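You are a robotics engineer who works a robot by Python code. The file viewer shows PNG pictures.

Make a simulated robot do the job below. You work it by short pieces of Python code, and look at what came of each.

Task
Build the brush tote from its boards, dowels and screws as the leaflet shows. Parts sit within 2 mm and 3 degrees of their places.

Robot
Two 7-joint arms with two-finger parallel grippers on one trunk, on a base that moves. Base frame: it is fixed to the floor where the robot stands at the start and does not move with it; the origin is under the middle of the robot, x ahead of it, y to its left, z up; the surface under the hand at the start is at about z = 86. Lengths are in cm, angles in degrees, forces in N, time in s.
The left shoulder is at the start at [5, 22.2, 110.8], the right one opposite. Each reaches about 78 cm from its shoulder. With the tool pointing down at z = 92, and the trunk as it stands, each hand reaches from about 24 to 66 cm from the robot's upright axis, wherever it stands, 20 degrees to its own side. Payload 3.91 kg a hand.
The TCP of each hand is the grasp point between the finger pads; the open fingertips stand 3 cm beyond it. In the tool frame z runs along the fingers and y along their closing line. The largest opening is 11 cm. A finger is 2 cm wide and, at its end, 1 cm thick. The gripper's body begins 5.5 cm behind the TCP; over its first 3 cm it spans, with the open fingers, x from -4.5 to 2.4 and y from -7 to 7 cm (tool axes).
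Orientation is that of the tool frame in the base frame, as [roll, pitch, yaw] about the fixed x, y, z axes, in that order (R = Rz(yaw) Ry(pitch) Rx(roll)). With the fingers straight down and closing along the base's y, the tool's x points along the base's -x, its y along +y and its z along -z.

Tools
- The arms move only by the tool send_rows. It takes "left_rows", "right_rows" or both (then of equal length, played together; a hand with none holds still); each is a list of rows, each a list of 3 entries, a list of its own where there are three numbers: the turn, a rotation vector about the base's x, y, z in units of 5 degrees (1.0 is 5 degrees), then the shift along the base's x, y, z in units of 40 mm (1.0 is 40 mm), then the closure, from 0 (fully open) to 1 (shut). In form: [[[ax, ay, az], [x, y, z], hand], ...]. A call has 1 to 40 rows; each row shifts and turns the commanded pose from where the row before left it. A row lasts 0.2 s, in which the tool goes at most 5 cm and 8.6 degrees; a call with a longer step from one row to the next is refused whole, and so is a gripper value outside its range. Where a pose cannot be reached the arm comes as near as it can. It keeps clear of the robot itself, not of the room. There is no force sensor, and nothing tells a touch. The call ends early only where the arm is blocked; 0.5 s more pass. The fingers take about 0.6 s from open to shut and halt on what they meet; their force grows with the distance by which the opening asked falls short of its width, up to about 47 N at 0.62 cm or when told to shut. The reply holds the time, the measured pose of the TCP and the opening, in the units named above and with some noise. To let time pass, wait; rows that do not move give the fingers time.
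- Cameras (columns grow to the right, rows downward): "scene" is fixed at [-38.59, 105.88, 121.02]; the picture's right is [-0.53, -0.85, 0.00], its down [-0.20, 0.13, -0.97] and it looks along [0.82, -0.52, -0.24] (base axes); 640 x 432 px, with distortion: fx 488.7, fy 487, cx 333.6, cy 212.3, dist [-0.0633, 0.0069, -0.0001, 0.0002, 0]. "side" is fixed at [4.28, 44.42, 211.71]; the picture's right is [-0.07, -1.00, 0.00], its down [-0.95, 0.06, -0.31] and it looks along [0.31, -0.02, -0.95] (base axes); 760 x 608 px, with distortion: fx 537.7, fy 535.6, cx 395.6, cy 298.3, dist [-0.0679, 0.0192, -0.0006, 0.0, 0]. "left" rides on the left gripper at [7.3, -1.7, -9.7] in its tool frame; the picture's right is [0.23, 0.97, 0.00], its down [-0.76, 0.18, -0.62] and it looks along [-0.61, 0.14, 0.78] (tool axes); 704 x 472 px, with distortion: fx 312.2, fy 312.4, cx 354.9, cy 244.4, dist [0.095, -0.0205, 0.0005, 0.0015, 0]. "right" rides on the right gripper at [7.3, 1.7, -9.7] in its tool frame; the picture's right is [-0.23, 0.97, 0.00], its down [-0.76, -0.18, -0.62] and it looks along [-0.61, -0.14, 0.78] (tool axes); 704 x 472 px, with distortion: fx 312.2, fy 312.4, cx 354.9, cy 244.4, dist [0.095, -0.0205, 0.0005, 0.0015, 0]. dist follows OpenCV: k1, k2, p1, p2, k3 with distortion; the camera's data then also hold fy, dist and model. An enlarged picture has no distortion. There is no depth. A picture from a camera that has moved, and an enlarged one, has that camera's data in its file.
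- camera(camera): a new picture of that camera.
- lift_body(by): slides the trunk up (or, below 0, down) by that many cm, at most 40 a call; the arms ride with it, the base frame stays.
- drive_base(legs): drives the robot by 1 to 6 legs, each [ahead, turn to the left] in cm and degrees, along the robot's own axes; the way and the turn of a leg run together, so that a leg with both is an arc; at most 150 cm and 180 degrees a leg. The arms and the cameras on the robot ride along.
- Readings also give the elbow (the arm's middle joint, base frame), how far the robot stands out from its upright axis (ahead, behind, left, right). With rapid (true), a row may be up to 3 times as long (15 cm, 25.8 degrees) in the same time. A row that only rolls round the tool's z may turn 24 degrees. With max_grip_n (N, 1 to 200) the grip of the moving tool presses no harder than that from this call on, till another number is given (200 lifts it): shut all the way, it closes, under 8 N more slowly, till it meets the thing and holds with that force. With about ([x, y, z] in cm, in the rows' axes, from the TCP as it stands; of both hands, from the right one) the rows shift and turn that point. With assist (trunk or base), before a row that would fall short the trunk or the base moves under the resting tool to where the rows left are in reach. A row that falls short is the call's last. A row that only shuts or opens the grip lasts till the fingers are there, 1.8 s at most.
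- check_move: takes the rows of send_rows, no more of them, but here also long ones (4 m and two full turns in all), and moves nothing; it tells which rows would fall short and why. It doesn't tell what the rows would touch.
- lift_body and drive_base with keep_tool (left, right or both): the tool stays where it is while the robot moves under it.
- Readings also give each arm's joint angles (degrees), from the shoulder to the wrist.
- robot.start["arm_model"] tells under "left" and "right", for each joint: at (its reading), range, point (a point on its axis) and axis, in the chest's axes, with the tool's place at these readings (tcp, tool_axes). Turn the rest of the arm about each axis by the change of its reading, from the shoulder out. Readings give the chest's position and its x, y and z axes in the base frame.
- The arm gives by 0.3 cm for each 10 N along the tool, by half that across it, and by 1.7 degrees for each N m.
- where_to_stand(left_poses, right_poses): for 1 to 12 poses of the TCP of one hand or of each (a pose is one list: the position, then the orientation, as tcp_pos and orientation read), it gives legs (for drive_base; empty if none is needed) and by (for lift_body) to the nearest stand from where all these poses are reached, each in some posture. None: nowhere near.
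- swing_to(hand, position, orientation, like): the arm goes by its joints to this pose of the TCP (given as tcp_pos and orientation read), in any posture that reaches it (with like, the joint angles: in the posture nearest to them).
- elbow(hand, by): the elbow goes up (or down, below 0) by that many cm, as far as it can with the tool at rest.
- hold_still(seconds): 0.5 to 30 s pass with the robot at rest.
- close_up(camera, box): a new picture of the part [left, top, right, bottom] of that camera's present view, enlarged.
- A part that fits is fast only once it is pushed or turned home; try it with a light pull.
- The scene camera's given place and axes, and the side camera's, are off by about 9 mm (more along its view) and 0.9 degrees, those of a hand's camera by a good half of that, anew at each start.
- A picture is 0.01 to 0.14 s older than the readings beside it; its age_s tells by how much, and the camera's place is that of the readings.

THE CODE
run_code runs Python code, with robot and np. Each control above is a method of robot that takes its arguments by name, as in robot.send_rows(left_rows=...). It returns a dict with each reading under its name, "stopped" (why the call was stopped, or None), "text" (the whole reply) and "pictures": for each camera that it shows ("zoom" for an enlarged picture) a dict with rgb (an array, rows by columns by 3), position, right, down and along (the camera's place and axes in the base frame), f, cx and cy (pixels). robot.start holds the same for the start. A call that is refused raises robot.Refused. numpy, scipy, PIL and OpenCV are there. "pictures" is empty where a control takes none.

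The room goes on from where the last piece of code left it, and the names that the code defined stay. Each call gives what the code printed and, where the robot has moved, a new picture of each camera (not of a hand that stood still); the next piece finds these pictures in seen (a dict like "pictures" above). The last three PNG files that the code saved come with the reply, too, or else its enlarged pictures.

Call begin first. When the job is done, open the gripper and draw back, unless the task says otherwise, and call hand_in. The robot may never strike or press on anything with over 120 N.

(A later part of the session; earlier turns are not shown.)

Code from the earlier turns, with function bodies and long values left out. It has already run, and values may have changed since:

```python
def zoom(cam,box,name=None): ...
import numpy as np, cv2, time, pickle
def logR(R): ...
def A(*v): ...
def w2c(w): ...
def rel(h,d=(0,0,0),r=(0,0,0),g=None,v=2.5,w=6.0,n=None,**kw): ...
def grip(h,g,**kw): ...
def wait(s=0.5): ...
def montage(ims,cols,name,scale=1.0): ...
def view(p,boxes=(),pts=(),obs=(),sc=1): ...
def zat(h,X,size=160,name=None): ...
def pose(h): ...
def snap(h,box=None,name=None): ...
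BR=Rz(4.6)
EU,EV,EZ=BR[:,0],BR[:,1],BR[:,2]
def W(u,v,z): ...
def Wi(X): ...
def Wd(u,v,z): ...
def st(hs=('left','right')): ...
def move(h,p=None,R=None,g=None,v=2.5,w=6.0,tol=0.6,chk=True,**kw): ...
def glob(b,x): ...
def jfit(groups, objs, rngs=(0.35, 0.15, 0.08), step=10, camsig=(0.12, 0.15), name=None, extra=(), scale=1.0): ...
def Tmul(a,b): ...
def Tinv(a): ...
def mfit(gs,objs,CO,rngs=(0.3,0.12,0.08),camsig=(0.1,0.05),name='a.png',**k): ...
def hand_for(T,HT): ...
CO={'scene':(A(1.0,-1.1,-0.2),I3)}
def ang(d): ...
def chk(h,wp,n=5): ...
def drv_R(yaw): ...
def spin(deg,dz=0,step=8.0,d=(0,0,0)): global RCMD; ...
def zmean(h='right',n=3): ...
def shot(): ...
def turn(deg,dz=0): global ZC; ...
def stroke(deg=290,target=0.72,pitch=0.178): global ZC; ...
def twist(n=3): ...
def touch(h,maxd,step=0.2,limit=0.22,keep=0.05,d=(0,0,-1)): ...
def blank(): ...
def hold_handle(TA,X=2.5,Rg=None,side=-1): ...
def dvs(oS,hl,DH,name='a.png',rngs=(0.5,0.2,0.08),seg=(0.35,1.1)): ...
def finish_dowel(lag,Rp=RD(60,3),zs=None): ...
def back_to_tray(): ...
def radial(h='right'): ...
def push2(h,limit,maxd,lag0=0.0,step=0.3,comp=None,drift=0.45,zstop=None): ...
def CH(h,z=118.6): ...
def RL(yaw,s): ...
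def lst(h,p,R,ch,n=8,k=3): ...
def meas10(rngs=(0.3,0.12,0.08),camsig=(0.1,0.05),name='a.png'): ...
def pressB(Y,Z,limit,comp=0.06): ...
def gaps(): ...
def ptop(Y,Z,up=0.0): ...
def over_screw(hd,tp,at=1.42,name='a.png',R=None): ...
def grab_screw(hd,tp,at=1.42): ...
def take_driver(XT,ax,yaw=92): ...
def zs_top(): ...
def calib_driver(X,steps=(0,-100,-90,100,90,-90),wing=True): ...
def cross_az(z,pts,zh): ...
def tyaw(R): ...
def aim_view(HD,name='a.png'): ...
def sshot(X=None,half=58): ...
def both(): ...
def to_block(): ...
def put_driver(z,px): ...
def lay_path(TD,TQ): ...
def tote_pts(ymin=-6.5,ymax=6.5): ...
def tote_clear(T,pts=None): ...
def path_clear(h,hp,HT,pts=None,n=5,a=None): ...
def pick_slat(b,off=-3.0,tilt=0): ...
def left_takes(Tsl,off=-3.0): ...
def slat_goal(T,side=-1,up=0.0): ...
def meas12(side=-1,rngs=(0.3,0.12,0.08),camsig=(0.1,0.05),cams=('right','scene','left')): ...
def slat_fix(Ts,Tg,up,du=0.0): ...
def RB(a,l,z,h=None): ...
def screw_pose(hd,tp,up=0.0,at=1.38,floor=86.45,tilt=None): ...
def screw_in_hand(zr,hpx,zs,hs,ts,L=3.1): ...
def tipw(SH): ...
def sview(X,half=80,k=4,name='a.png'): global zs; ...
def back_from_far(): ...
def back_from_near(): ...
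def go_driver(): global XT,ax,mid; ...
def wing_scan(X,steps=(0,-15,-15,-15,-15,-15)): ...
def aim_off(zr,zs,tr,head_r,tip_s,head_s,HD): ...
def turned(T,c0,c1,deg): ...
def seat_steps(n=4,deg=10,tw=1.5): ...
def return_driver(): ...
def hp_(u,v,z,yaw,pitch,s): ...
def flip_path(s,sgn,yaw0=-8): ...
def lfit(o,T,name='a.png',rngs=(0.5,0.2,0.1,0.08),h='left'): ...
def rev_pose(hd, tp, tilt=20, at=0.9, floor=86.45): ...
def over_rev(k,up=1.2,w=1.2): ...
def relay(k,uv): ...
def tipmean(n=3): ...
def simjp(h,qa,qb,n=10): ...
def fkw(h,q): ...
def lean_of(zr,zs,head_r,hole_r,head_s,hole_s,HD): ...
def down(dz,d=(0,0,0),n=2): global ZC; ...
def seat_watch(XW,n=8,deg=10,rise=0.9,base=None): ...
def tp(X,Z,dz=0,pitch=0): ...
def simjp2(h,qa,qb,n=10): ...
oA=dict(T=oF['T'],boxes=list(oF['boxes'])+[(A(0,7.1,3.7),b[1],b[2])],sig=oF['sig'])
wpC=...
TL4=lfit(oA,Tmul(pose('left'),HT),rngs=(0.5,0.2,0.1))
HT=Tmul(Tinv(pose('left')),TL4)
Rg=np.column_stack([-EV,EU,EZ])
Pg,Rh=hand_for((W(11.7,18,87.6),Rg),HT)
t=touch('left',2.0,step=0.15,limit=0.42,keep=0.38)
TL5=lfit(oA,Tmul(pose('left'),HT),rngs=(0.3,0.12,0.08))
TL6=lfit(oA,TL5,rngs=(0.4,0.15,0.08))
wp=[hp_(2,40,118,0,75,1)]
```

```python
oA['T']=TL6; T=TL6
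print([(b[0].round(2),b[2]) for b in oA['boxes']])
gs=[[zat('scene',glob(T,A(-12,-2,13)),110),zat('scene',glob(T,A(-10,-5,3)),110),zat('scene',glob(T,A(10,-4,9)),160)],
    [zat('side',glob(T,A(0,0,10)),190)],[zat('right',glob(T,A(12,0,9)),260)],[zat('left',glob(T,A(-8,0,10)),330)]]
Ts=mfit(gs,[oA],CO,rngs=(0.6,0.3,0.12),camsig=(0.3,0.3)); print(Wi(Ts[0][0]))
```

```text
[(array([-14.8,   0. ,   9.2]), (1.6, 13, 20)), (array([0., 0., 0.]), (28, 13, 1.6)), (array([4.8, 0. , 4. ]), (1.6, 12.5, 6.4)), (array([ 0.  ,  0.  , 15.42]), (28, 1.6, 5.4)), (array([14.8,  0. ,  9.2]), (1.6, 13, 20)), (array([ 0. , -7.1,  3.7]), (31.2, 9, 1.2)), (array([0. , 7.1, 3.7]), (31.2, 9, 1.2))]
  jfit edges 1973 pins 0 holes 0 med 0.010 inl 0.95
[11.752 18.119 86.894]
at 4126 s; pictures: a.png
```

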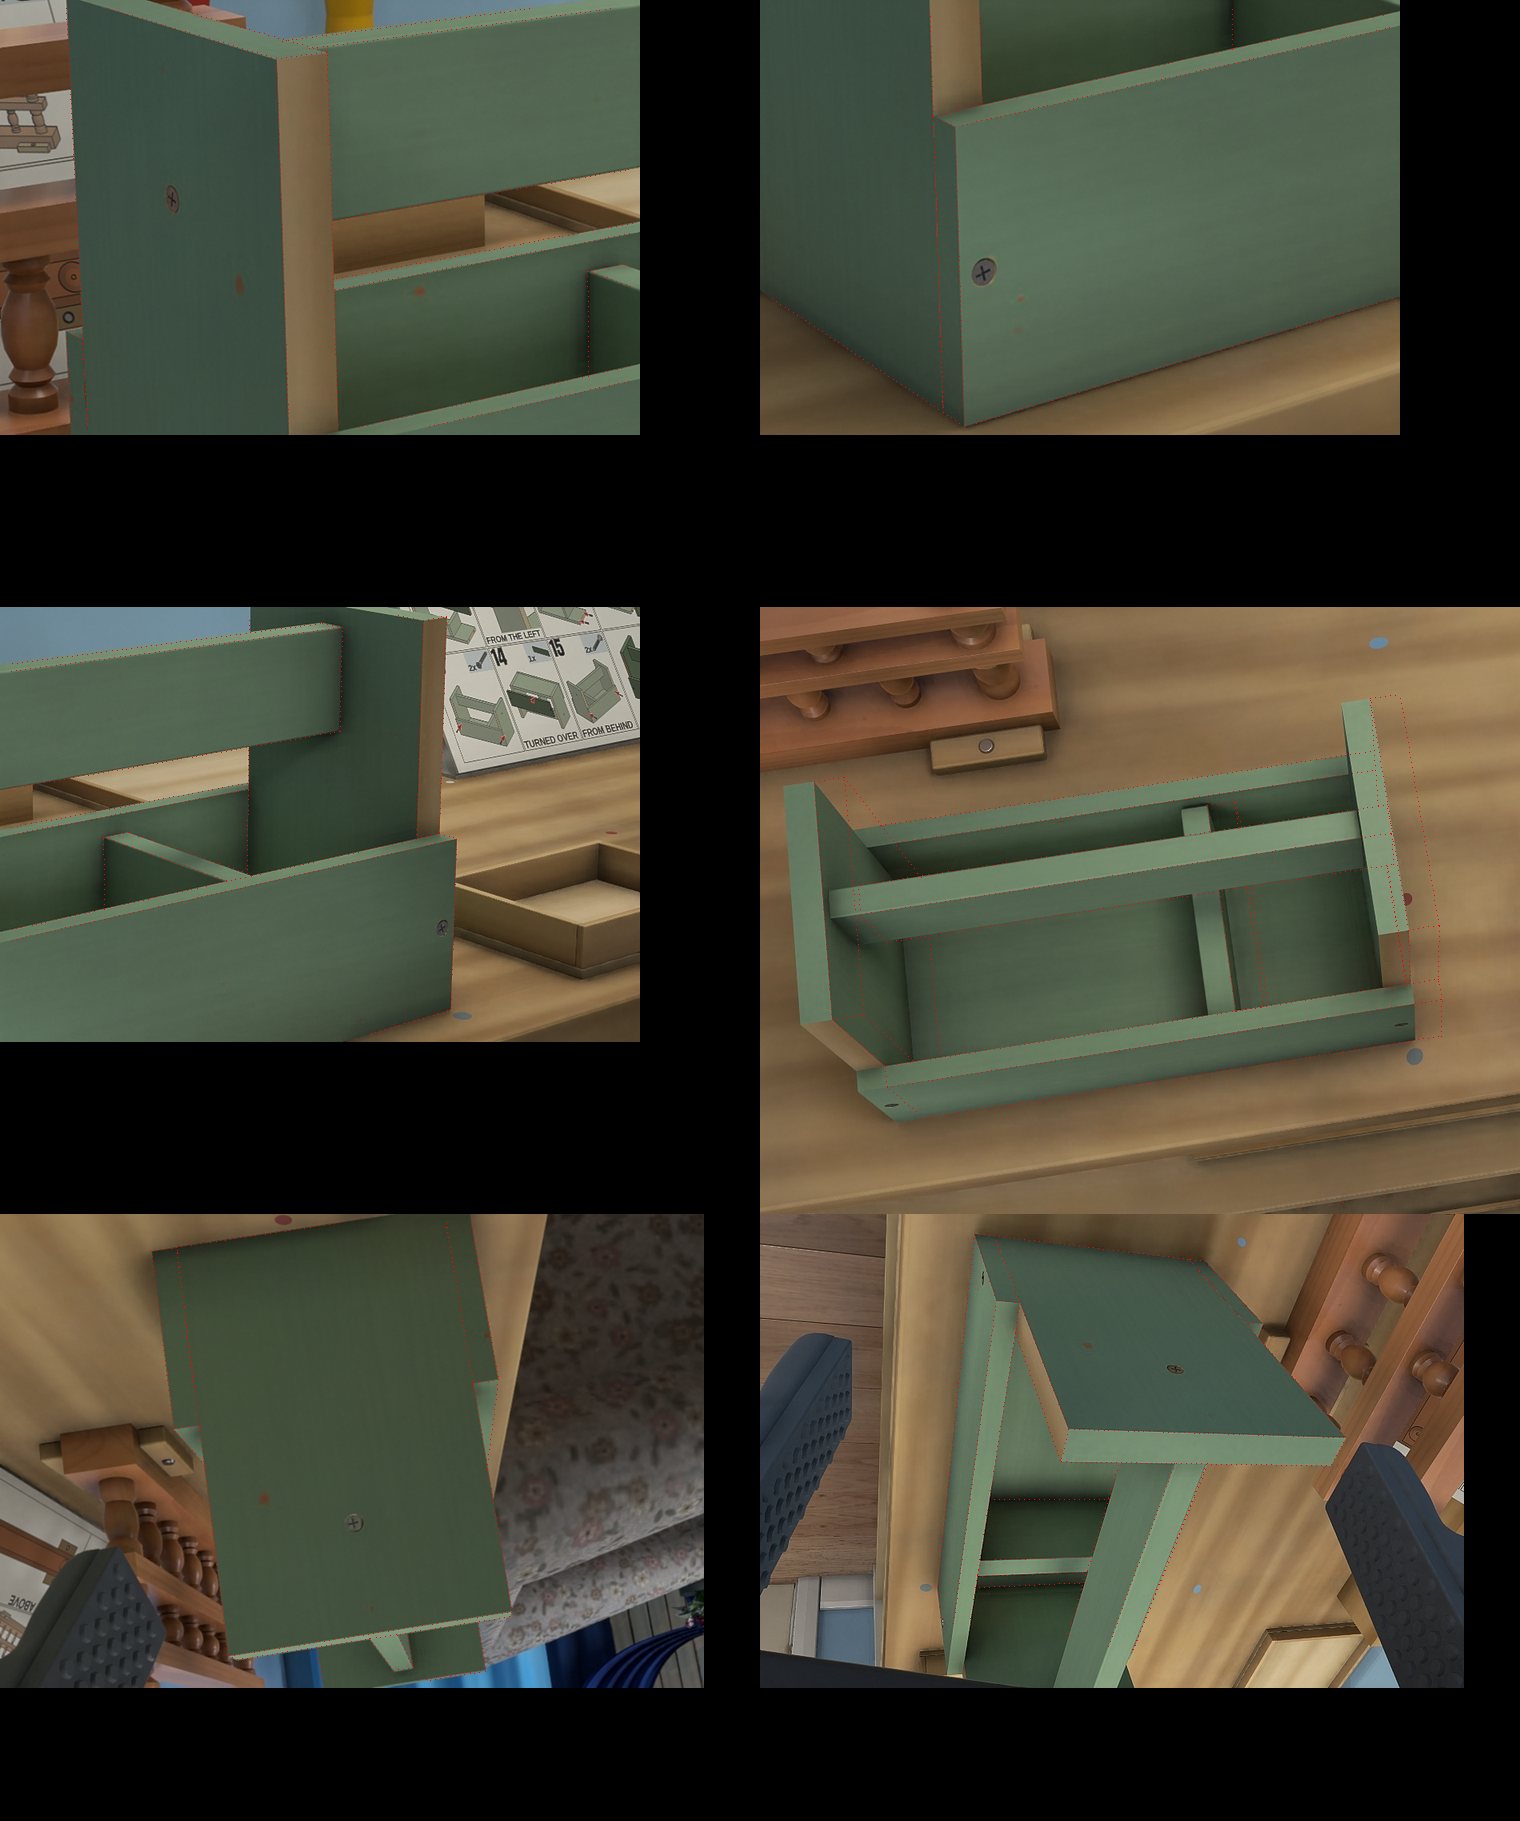

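```python
T=Ts[0]; oA['T']=T
# side view alone, started one board thickness over
Tsd,_=jfit([[gs[1][0]]],[dict(oA,T=(T[0]+Wd(0,1.6,0),T[1]),sig=A(1,1,1,1,1,1))],rngs=(0.5,0.2,0.1),camsig=(0.01,0.01),name='b.png')
names=['left end','base','divider','handle','right end','front slat','back slat']
objs=[dict(T=Tmul(T,(b[0],b[1])),boxes=[(A(0,0,0),np.eye(3),b[2])],sig=A(.15,.15,.15,.7,.7,.7)) for b in oA['boxes']]
To=mfit([gs[0],gs[2],gs[3]],objs,CO,rngs=(0.35,0.15,0.1),camsig=(0.3,0.3),name='junk.png')
for n,o,t in zip(names,objs,To):
    b=oA['boxes'][names.index(n)]; nom=Tmul(T,(b[0],b[1])); print('%-10s'%n,'off',(T[1].T@(t[0]-nom[0])).round(2),'turn',(T[1].T@logR(t[1]@nom[1].T)).round(2))
s0=robot.start['pictures']; a=np.asarray(s0['side']['rgb']); b_=view(snap('side')); c=np.asarray(s0['scene']['rgb']); d_=view(snap('scene'))
montage([a,b_,c,d_],2,'a.png')
```

```text
jfit edges 643 pins 0 holes 0 med 0.014 inl 0.92
  jfit edges 1522 pins 0 holes 0 med 0.005 inl 0.98
left end   off [ 0.02 -0.02 -0.02] turn [ 0.03 -0.05 -0.05]
base       off [-0.01  0.   -0.01] turn [ 0.04  0.07 -0.04]
divider    off [-0.04  0.02 -0.01] turn [0.01 0.37 0.28]
handle     off [-0.06  0.02  0.01] turn [ 1.13 -0.1  -0.05]
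right end  off [ 0.02 -0.02  0.  ] turn [ 0.07 -0.08 -0.07]
front slat off [0.04 0.01 0.02] turn [ 0.02 -0.02  0.01]
back slat  off [ 0.01 -0.02 -0.02] turn [ 0.13 -0.15 -0.03]
at 4126 s; pictures: b.png, junk.png, a.png
```

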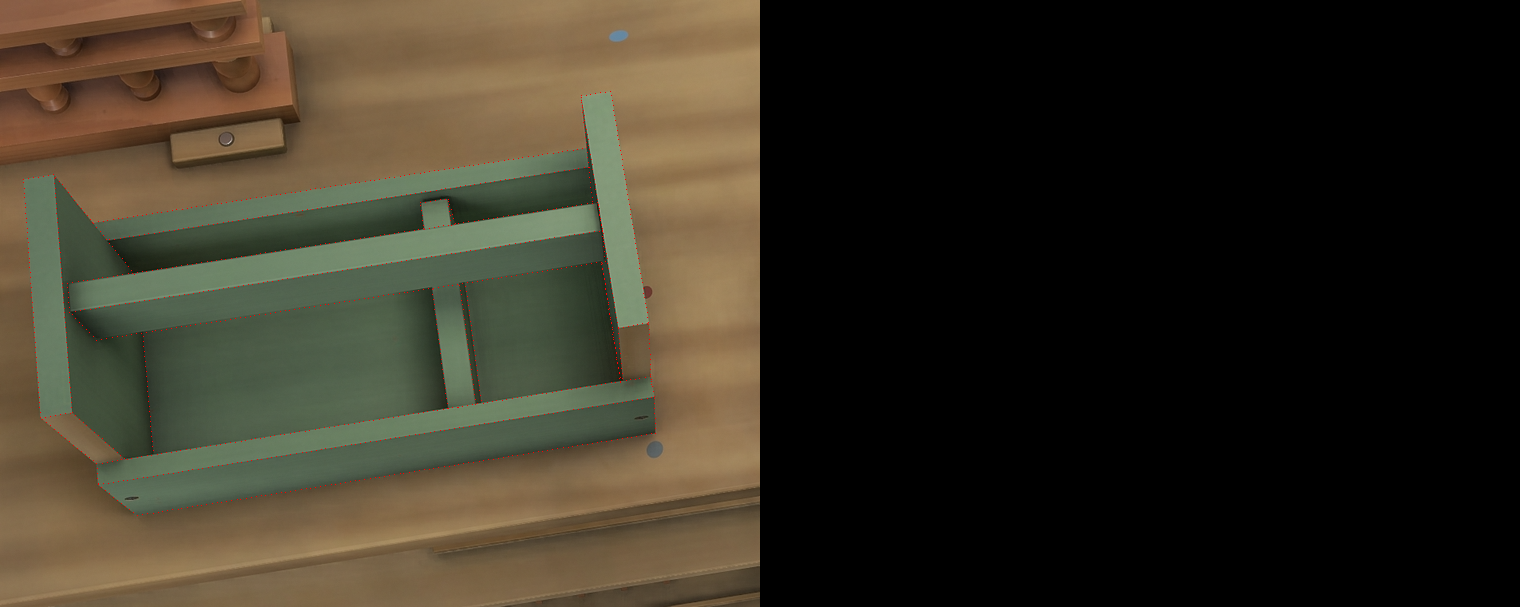

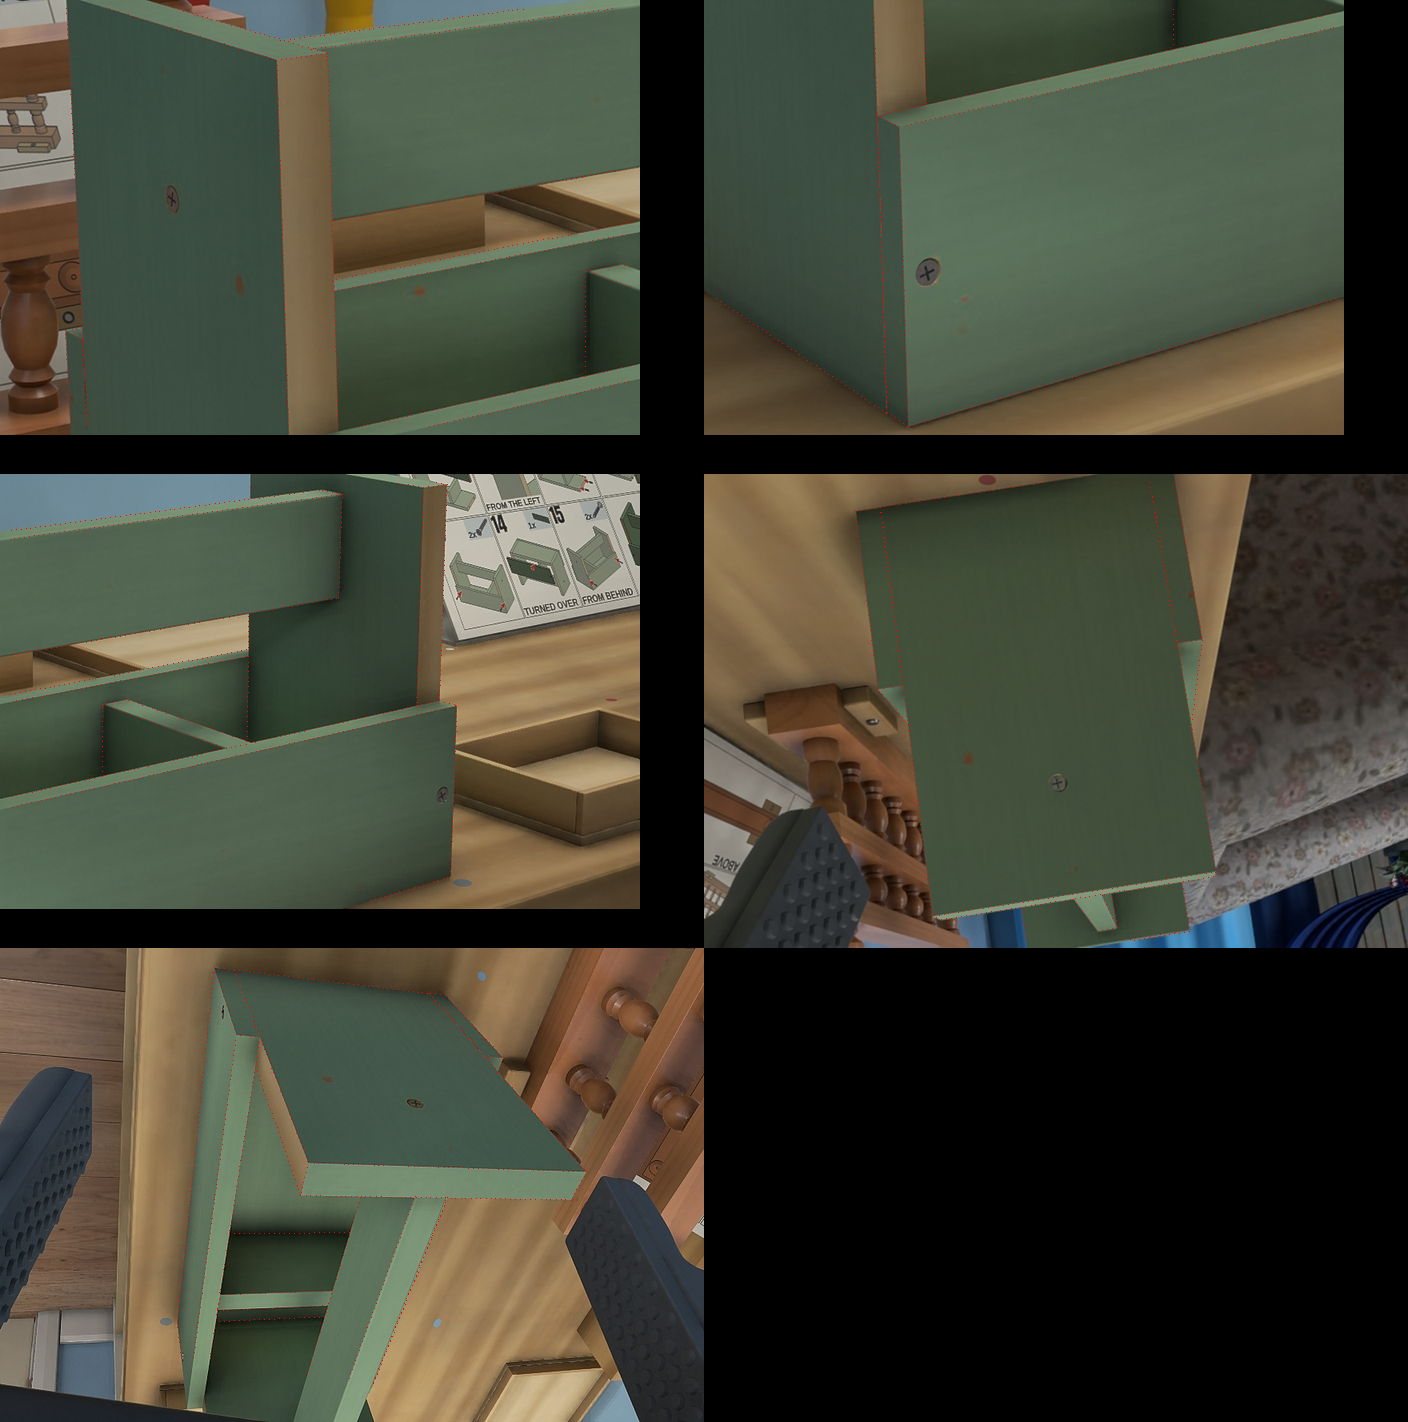

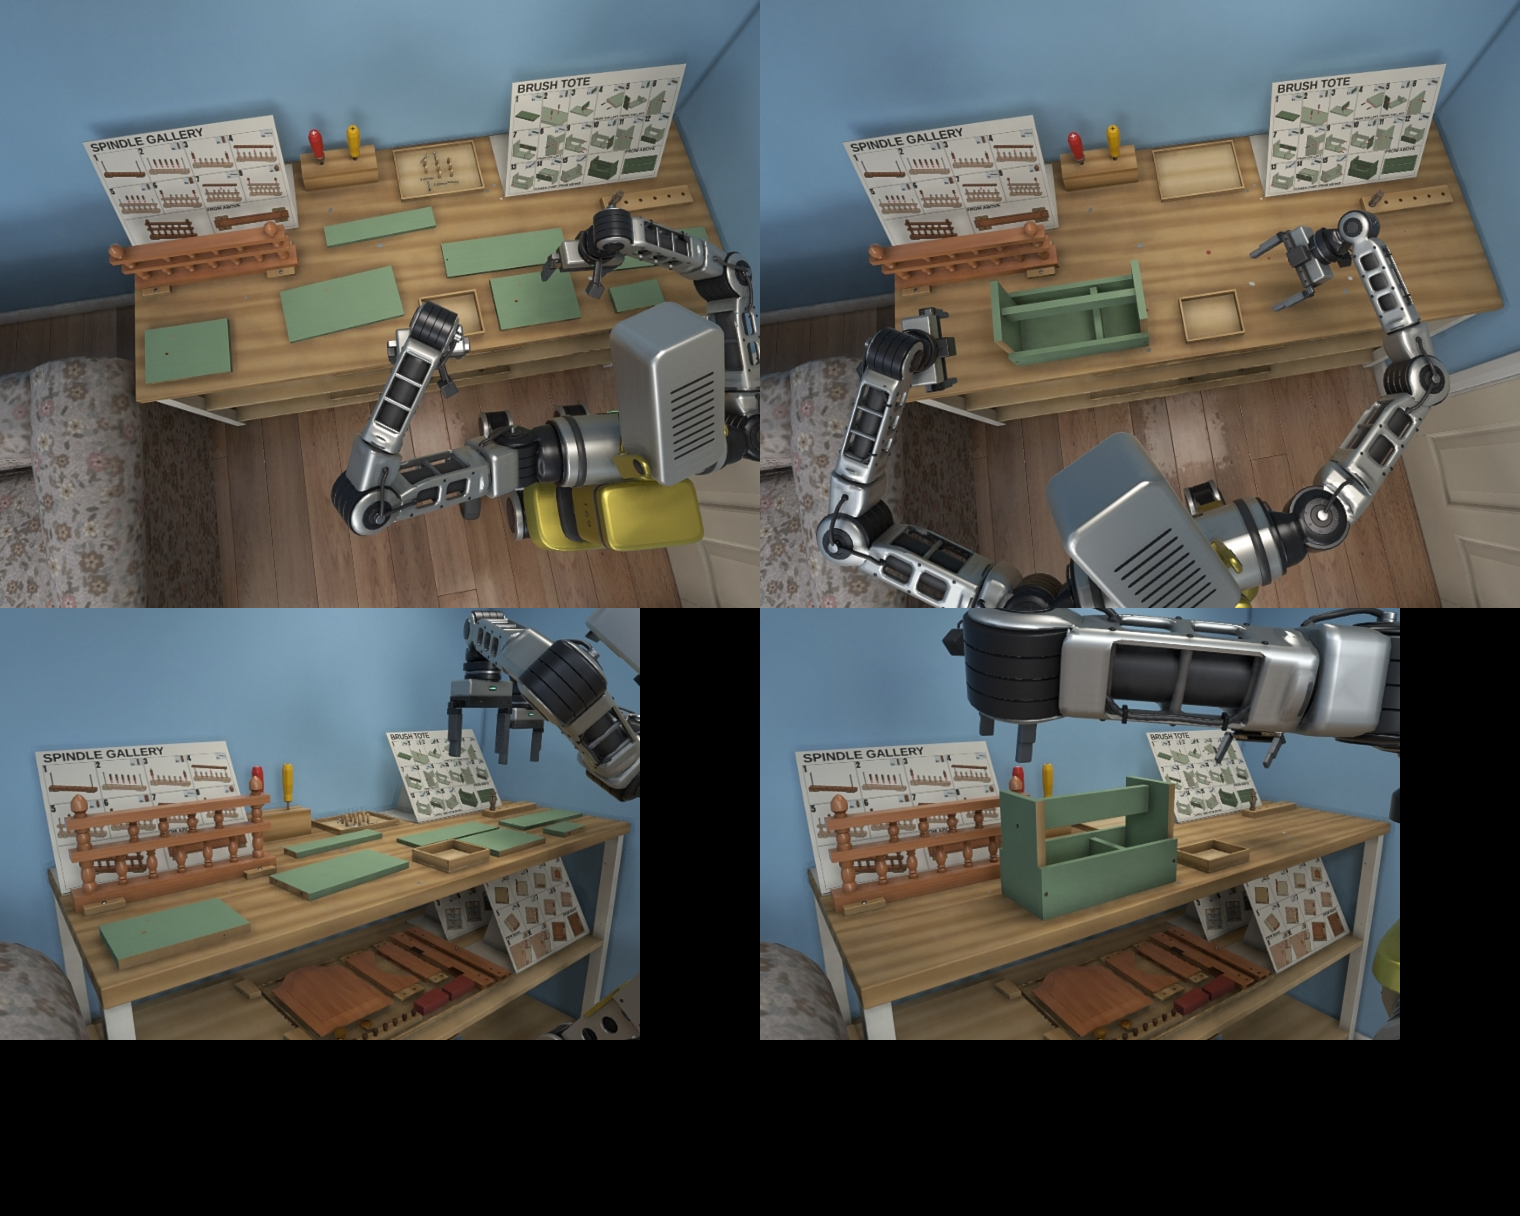

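```python
wp=[hp_(-5,44,122,0,70,1)]
if chk('left',wp): move('left',*wp[0],v=2.5,w=6)
wait(2.0); st()
z1=zoom('side',[570,135,675,195]); z2=zoom('scene',[215,145,455,320])
montage([view(z1),view(z2)],2,'a.png')
```

```text
every row is in reach
left uvz [ -5.02  44.09 121.86] z [ 0.343 -0.    -0.939] x [0.002 1.    0.001] w 11.01 q [  95.   69.  -62.  105.   91. -103.  -63.] elb [-33.  55. 125.]
right uvz [  8.98 -24.22 110.  ] z [-0.117  0.695 -0.709] x [ 0.123 -0.698 -0.705] w 10.98 q [ 79.  63. -70.  68. 126. -94. -84.] elb [-17. -41. 120.]
at 4129 s; pictures: scene, left, side, a.png
```

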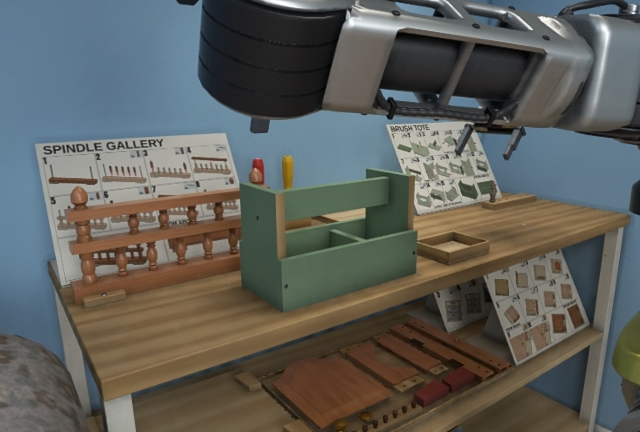

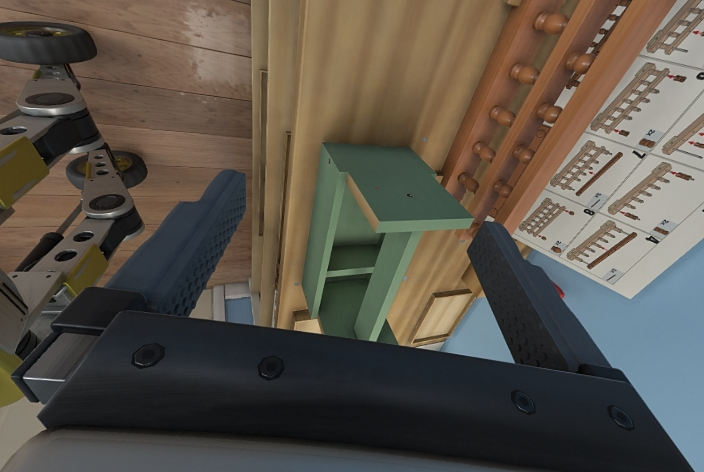

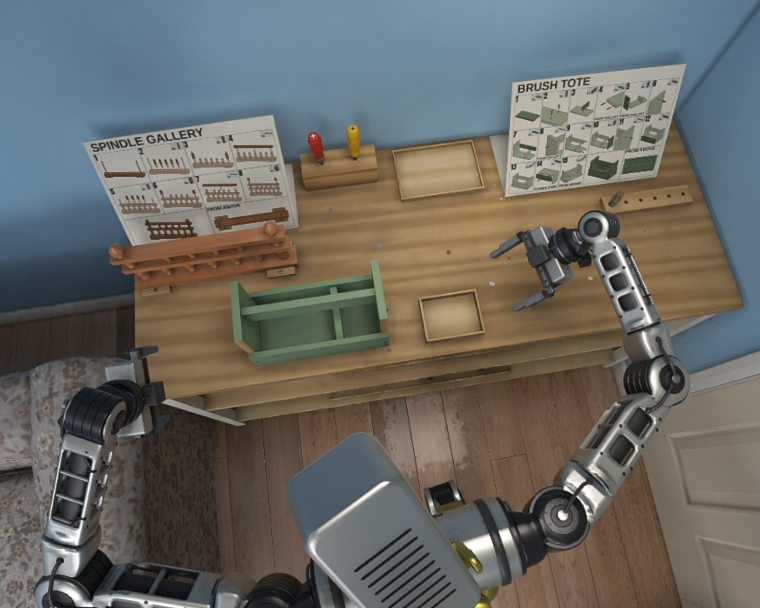

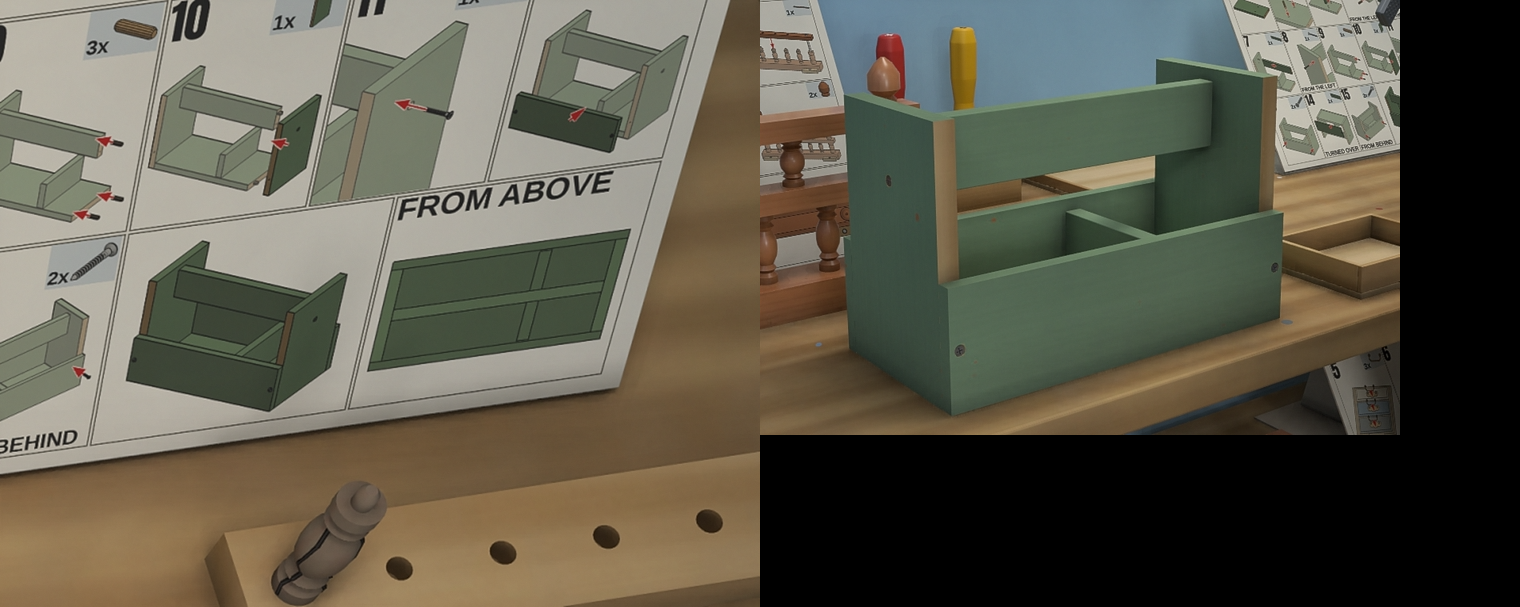

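Request:
hand_in()

```text
Handed in.
```

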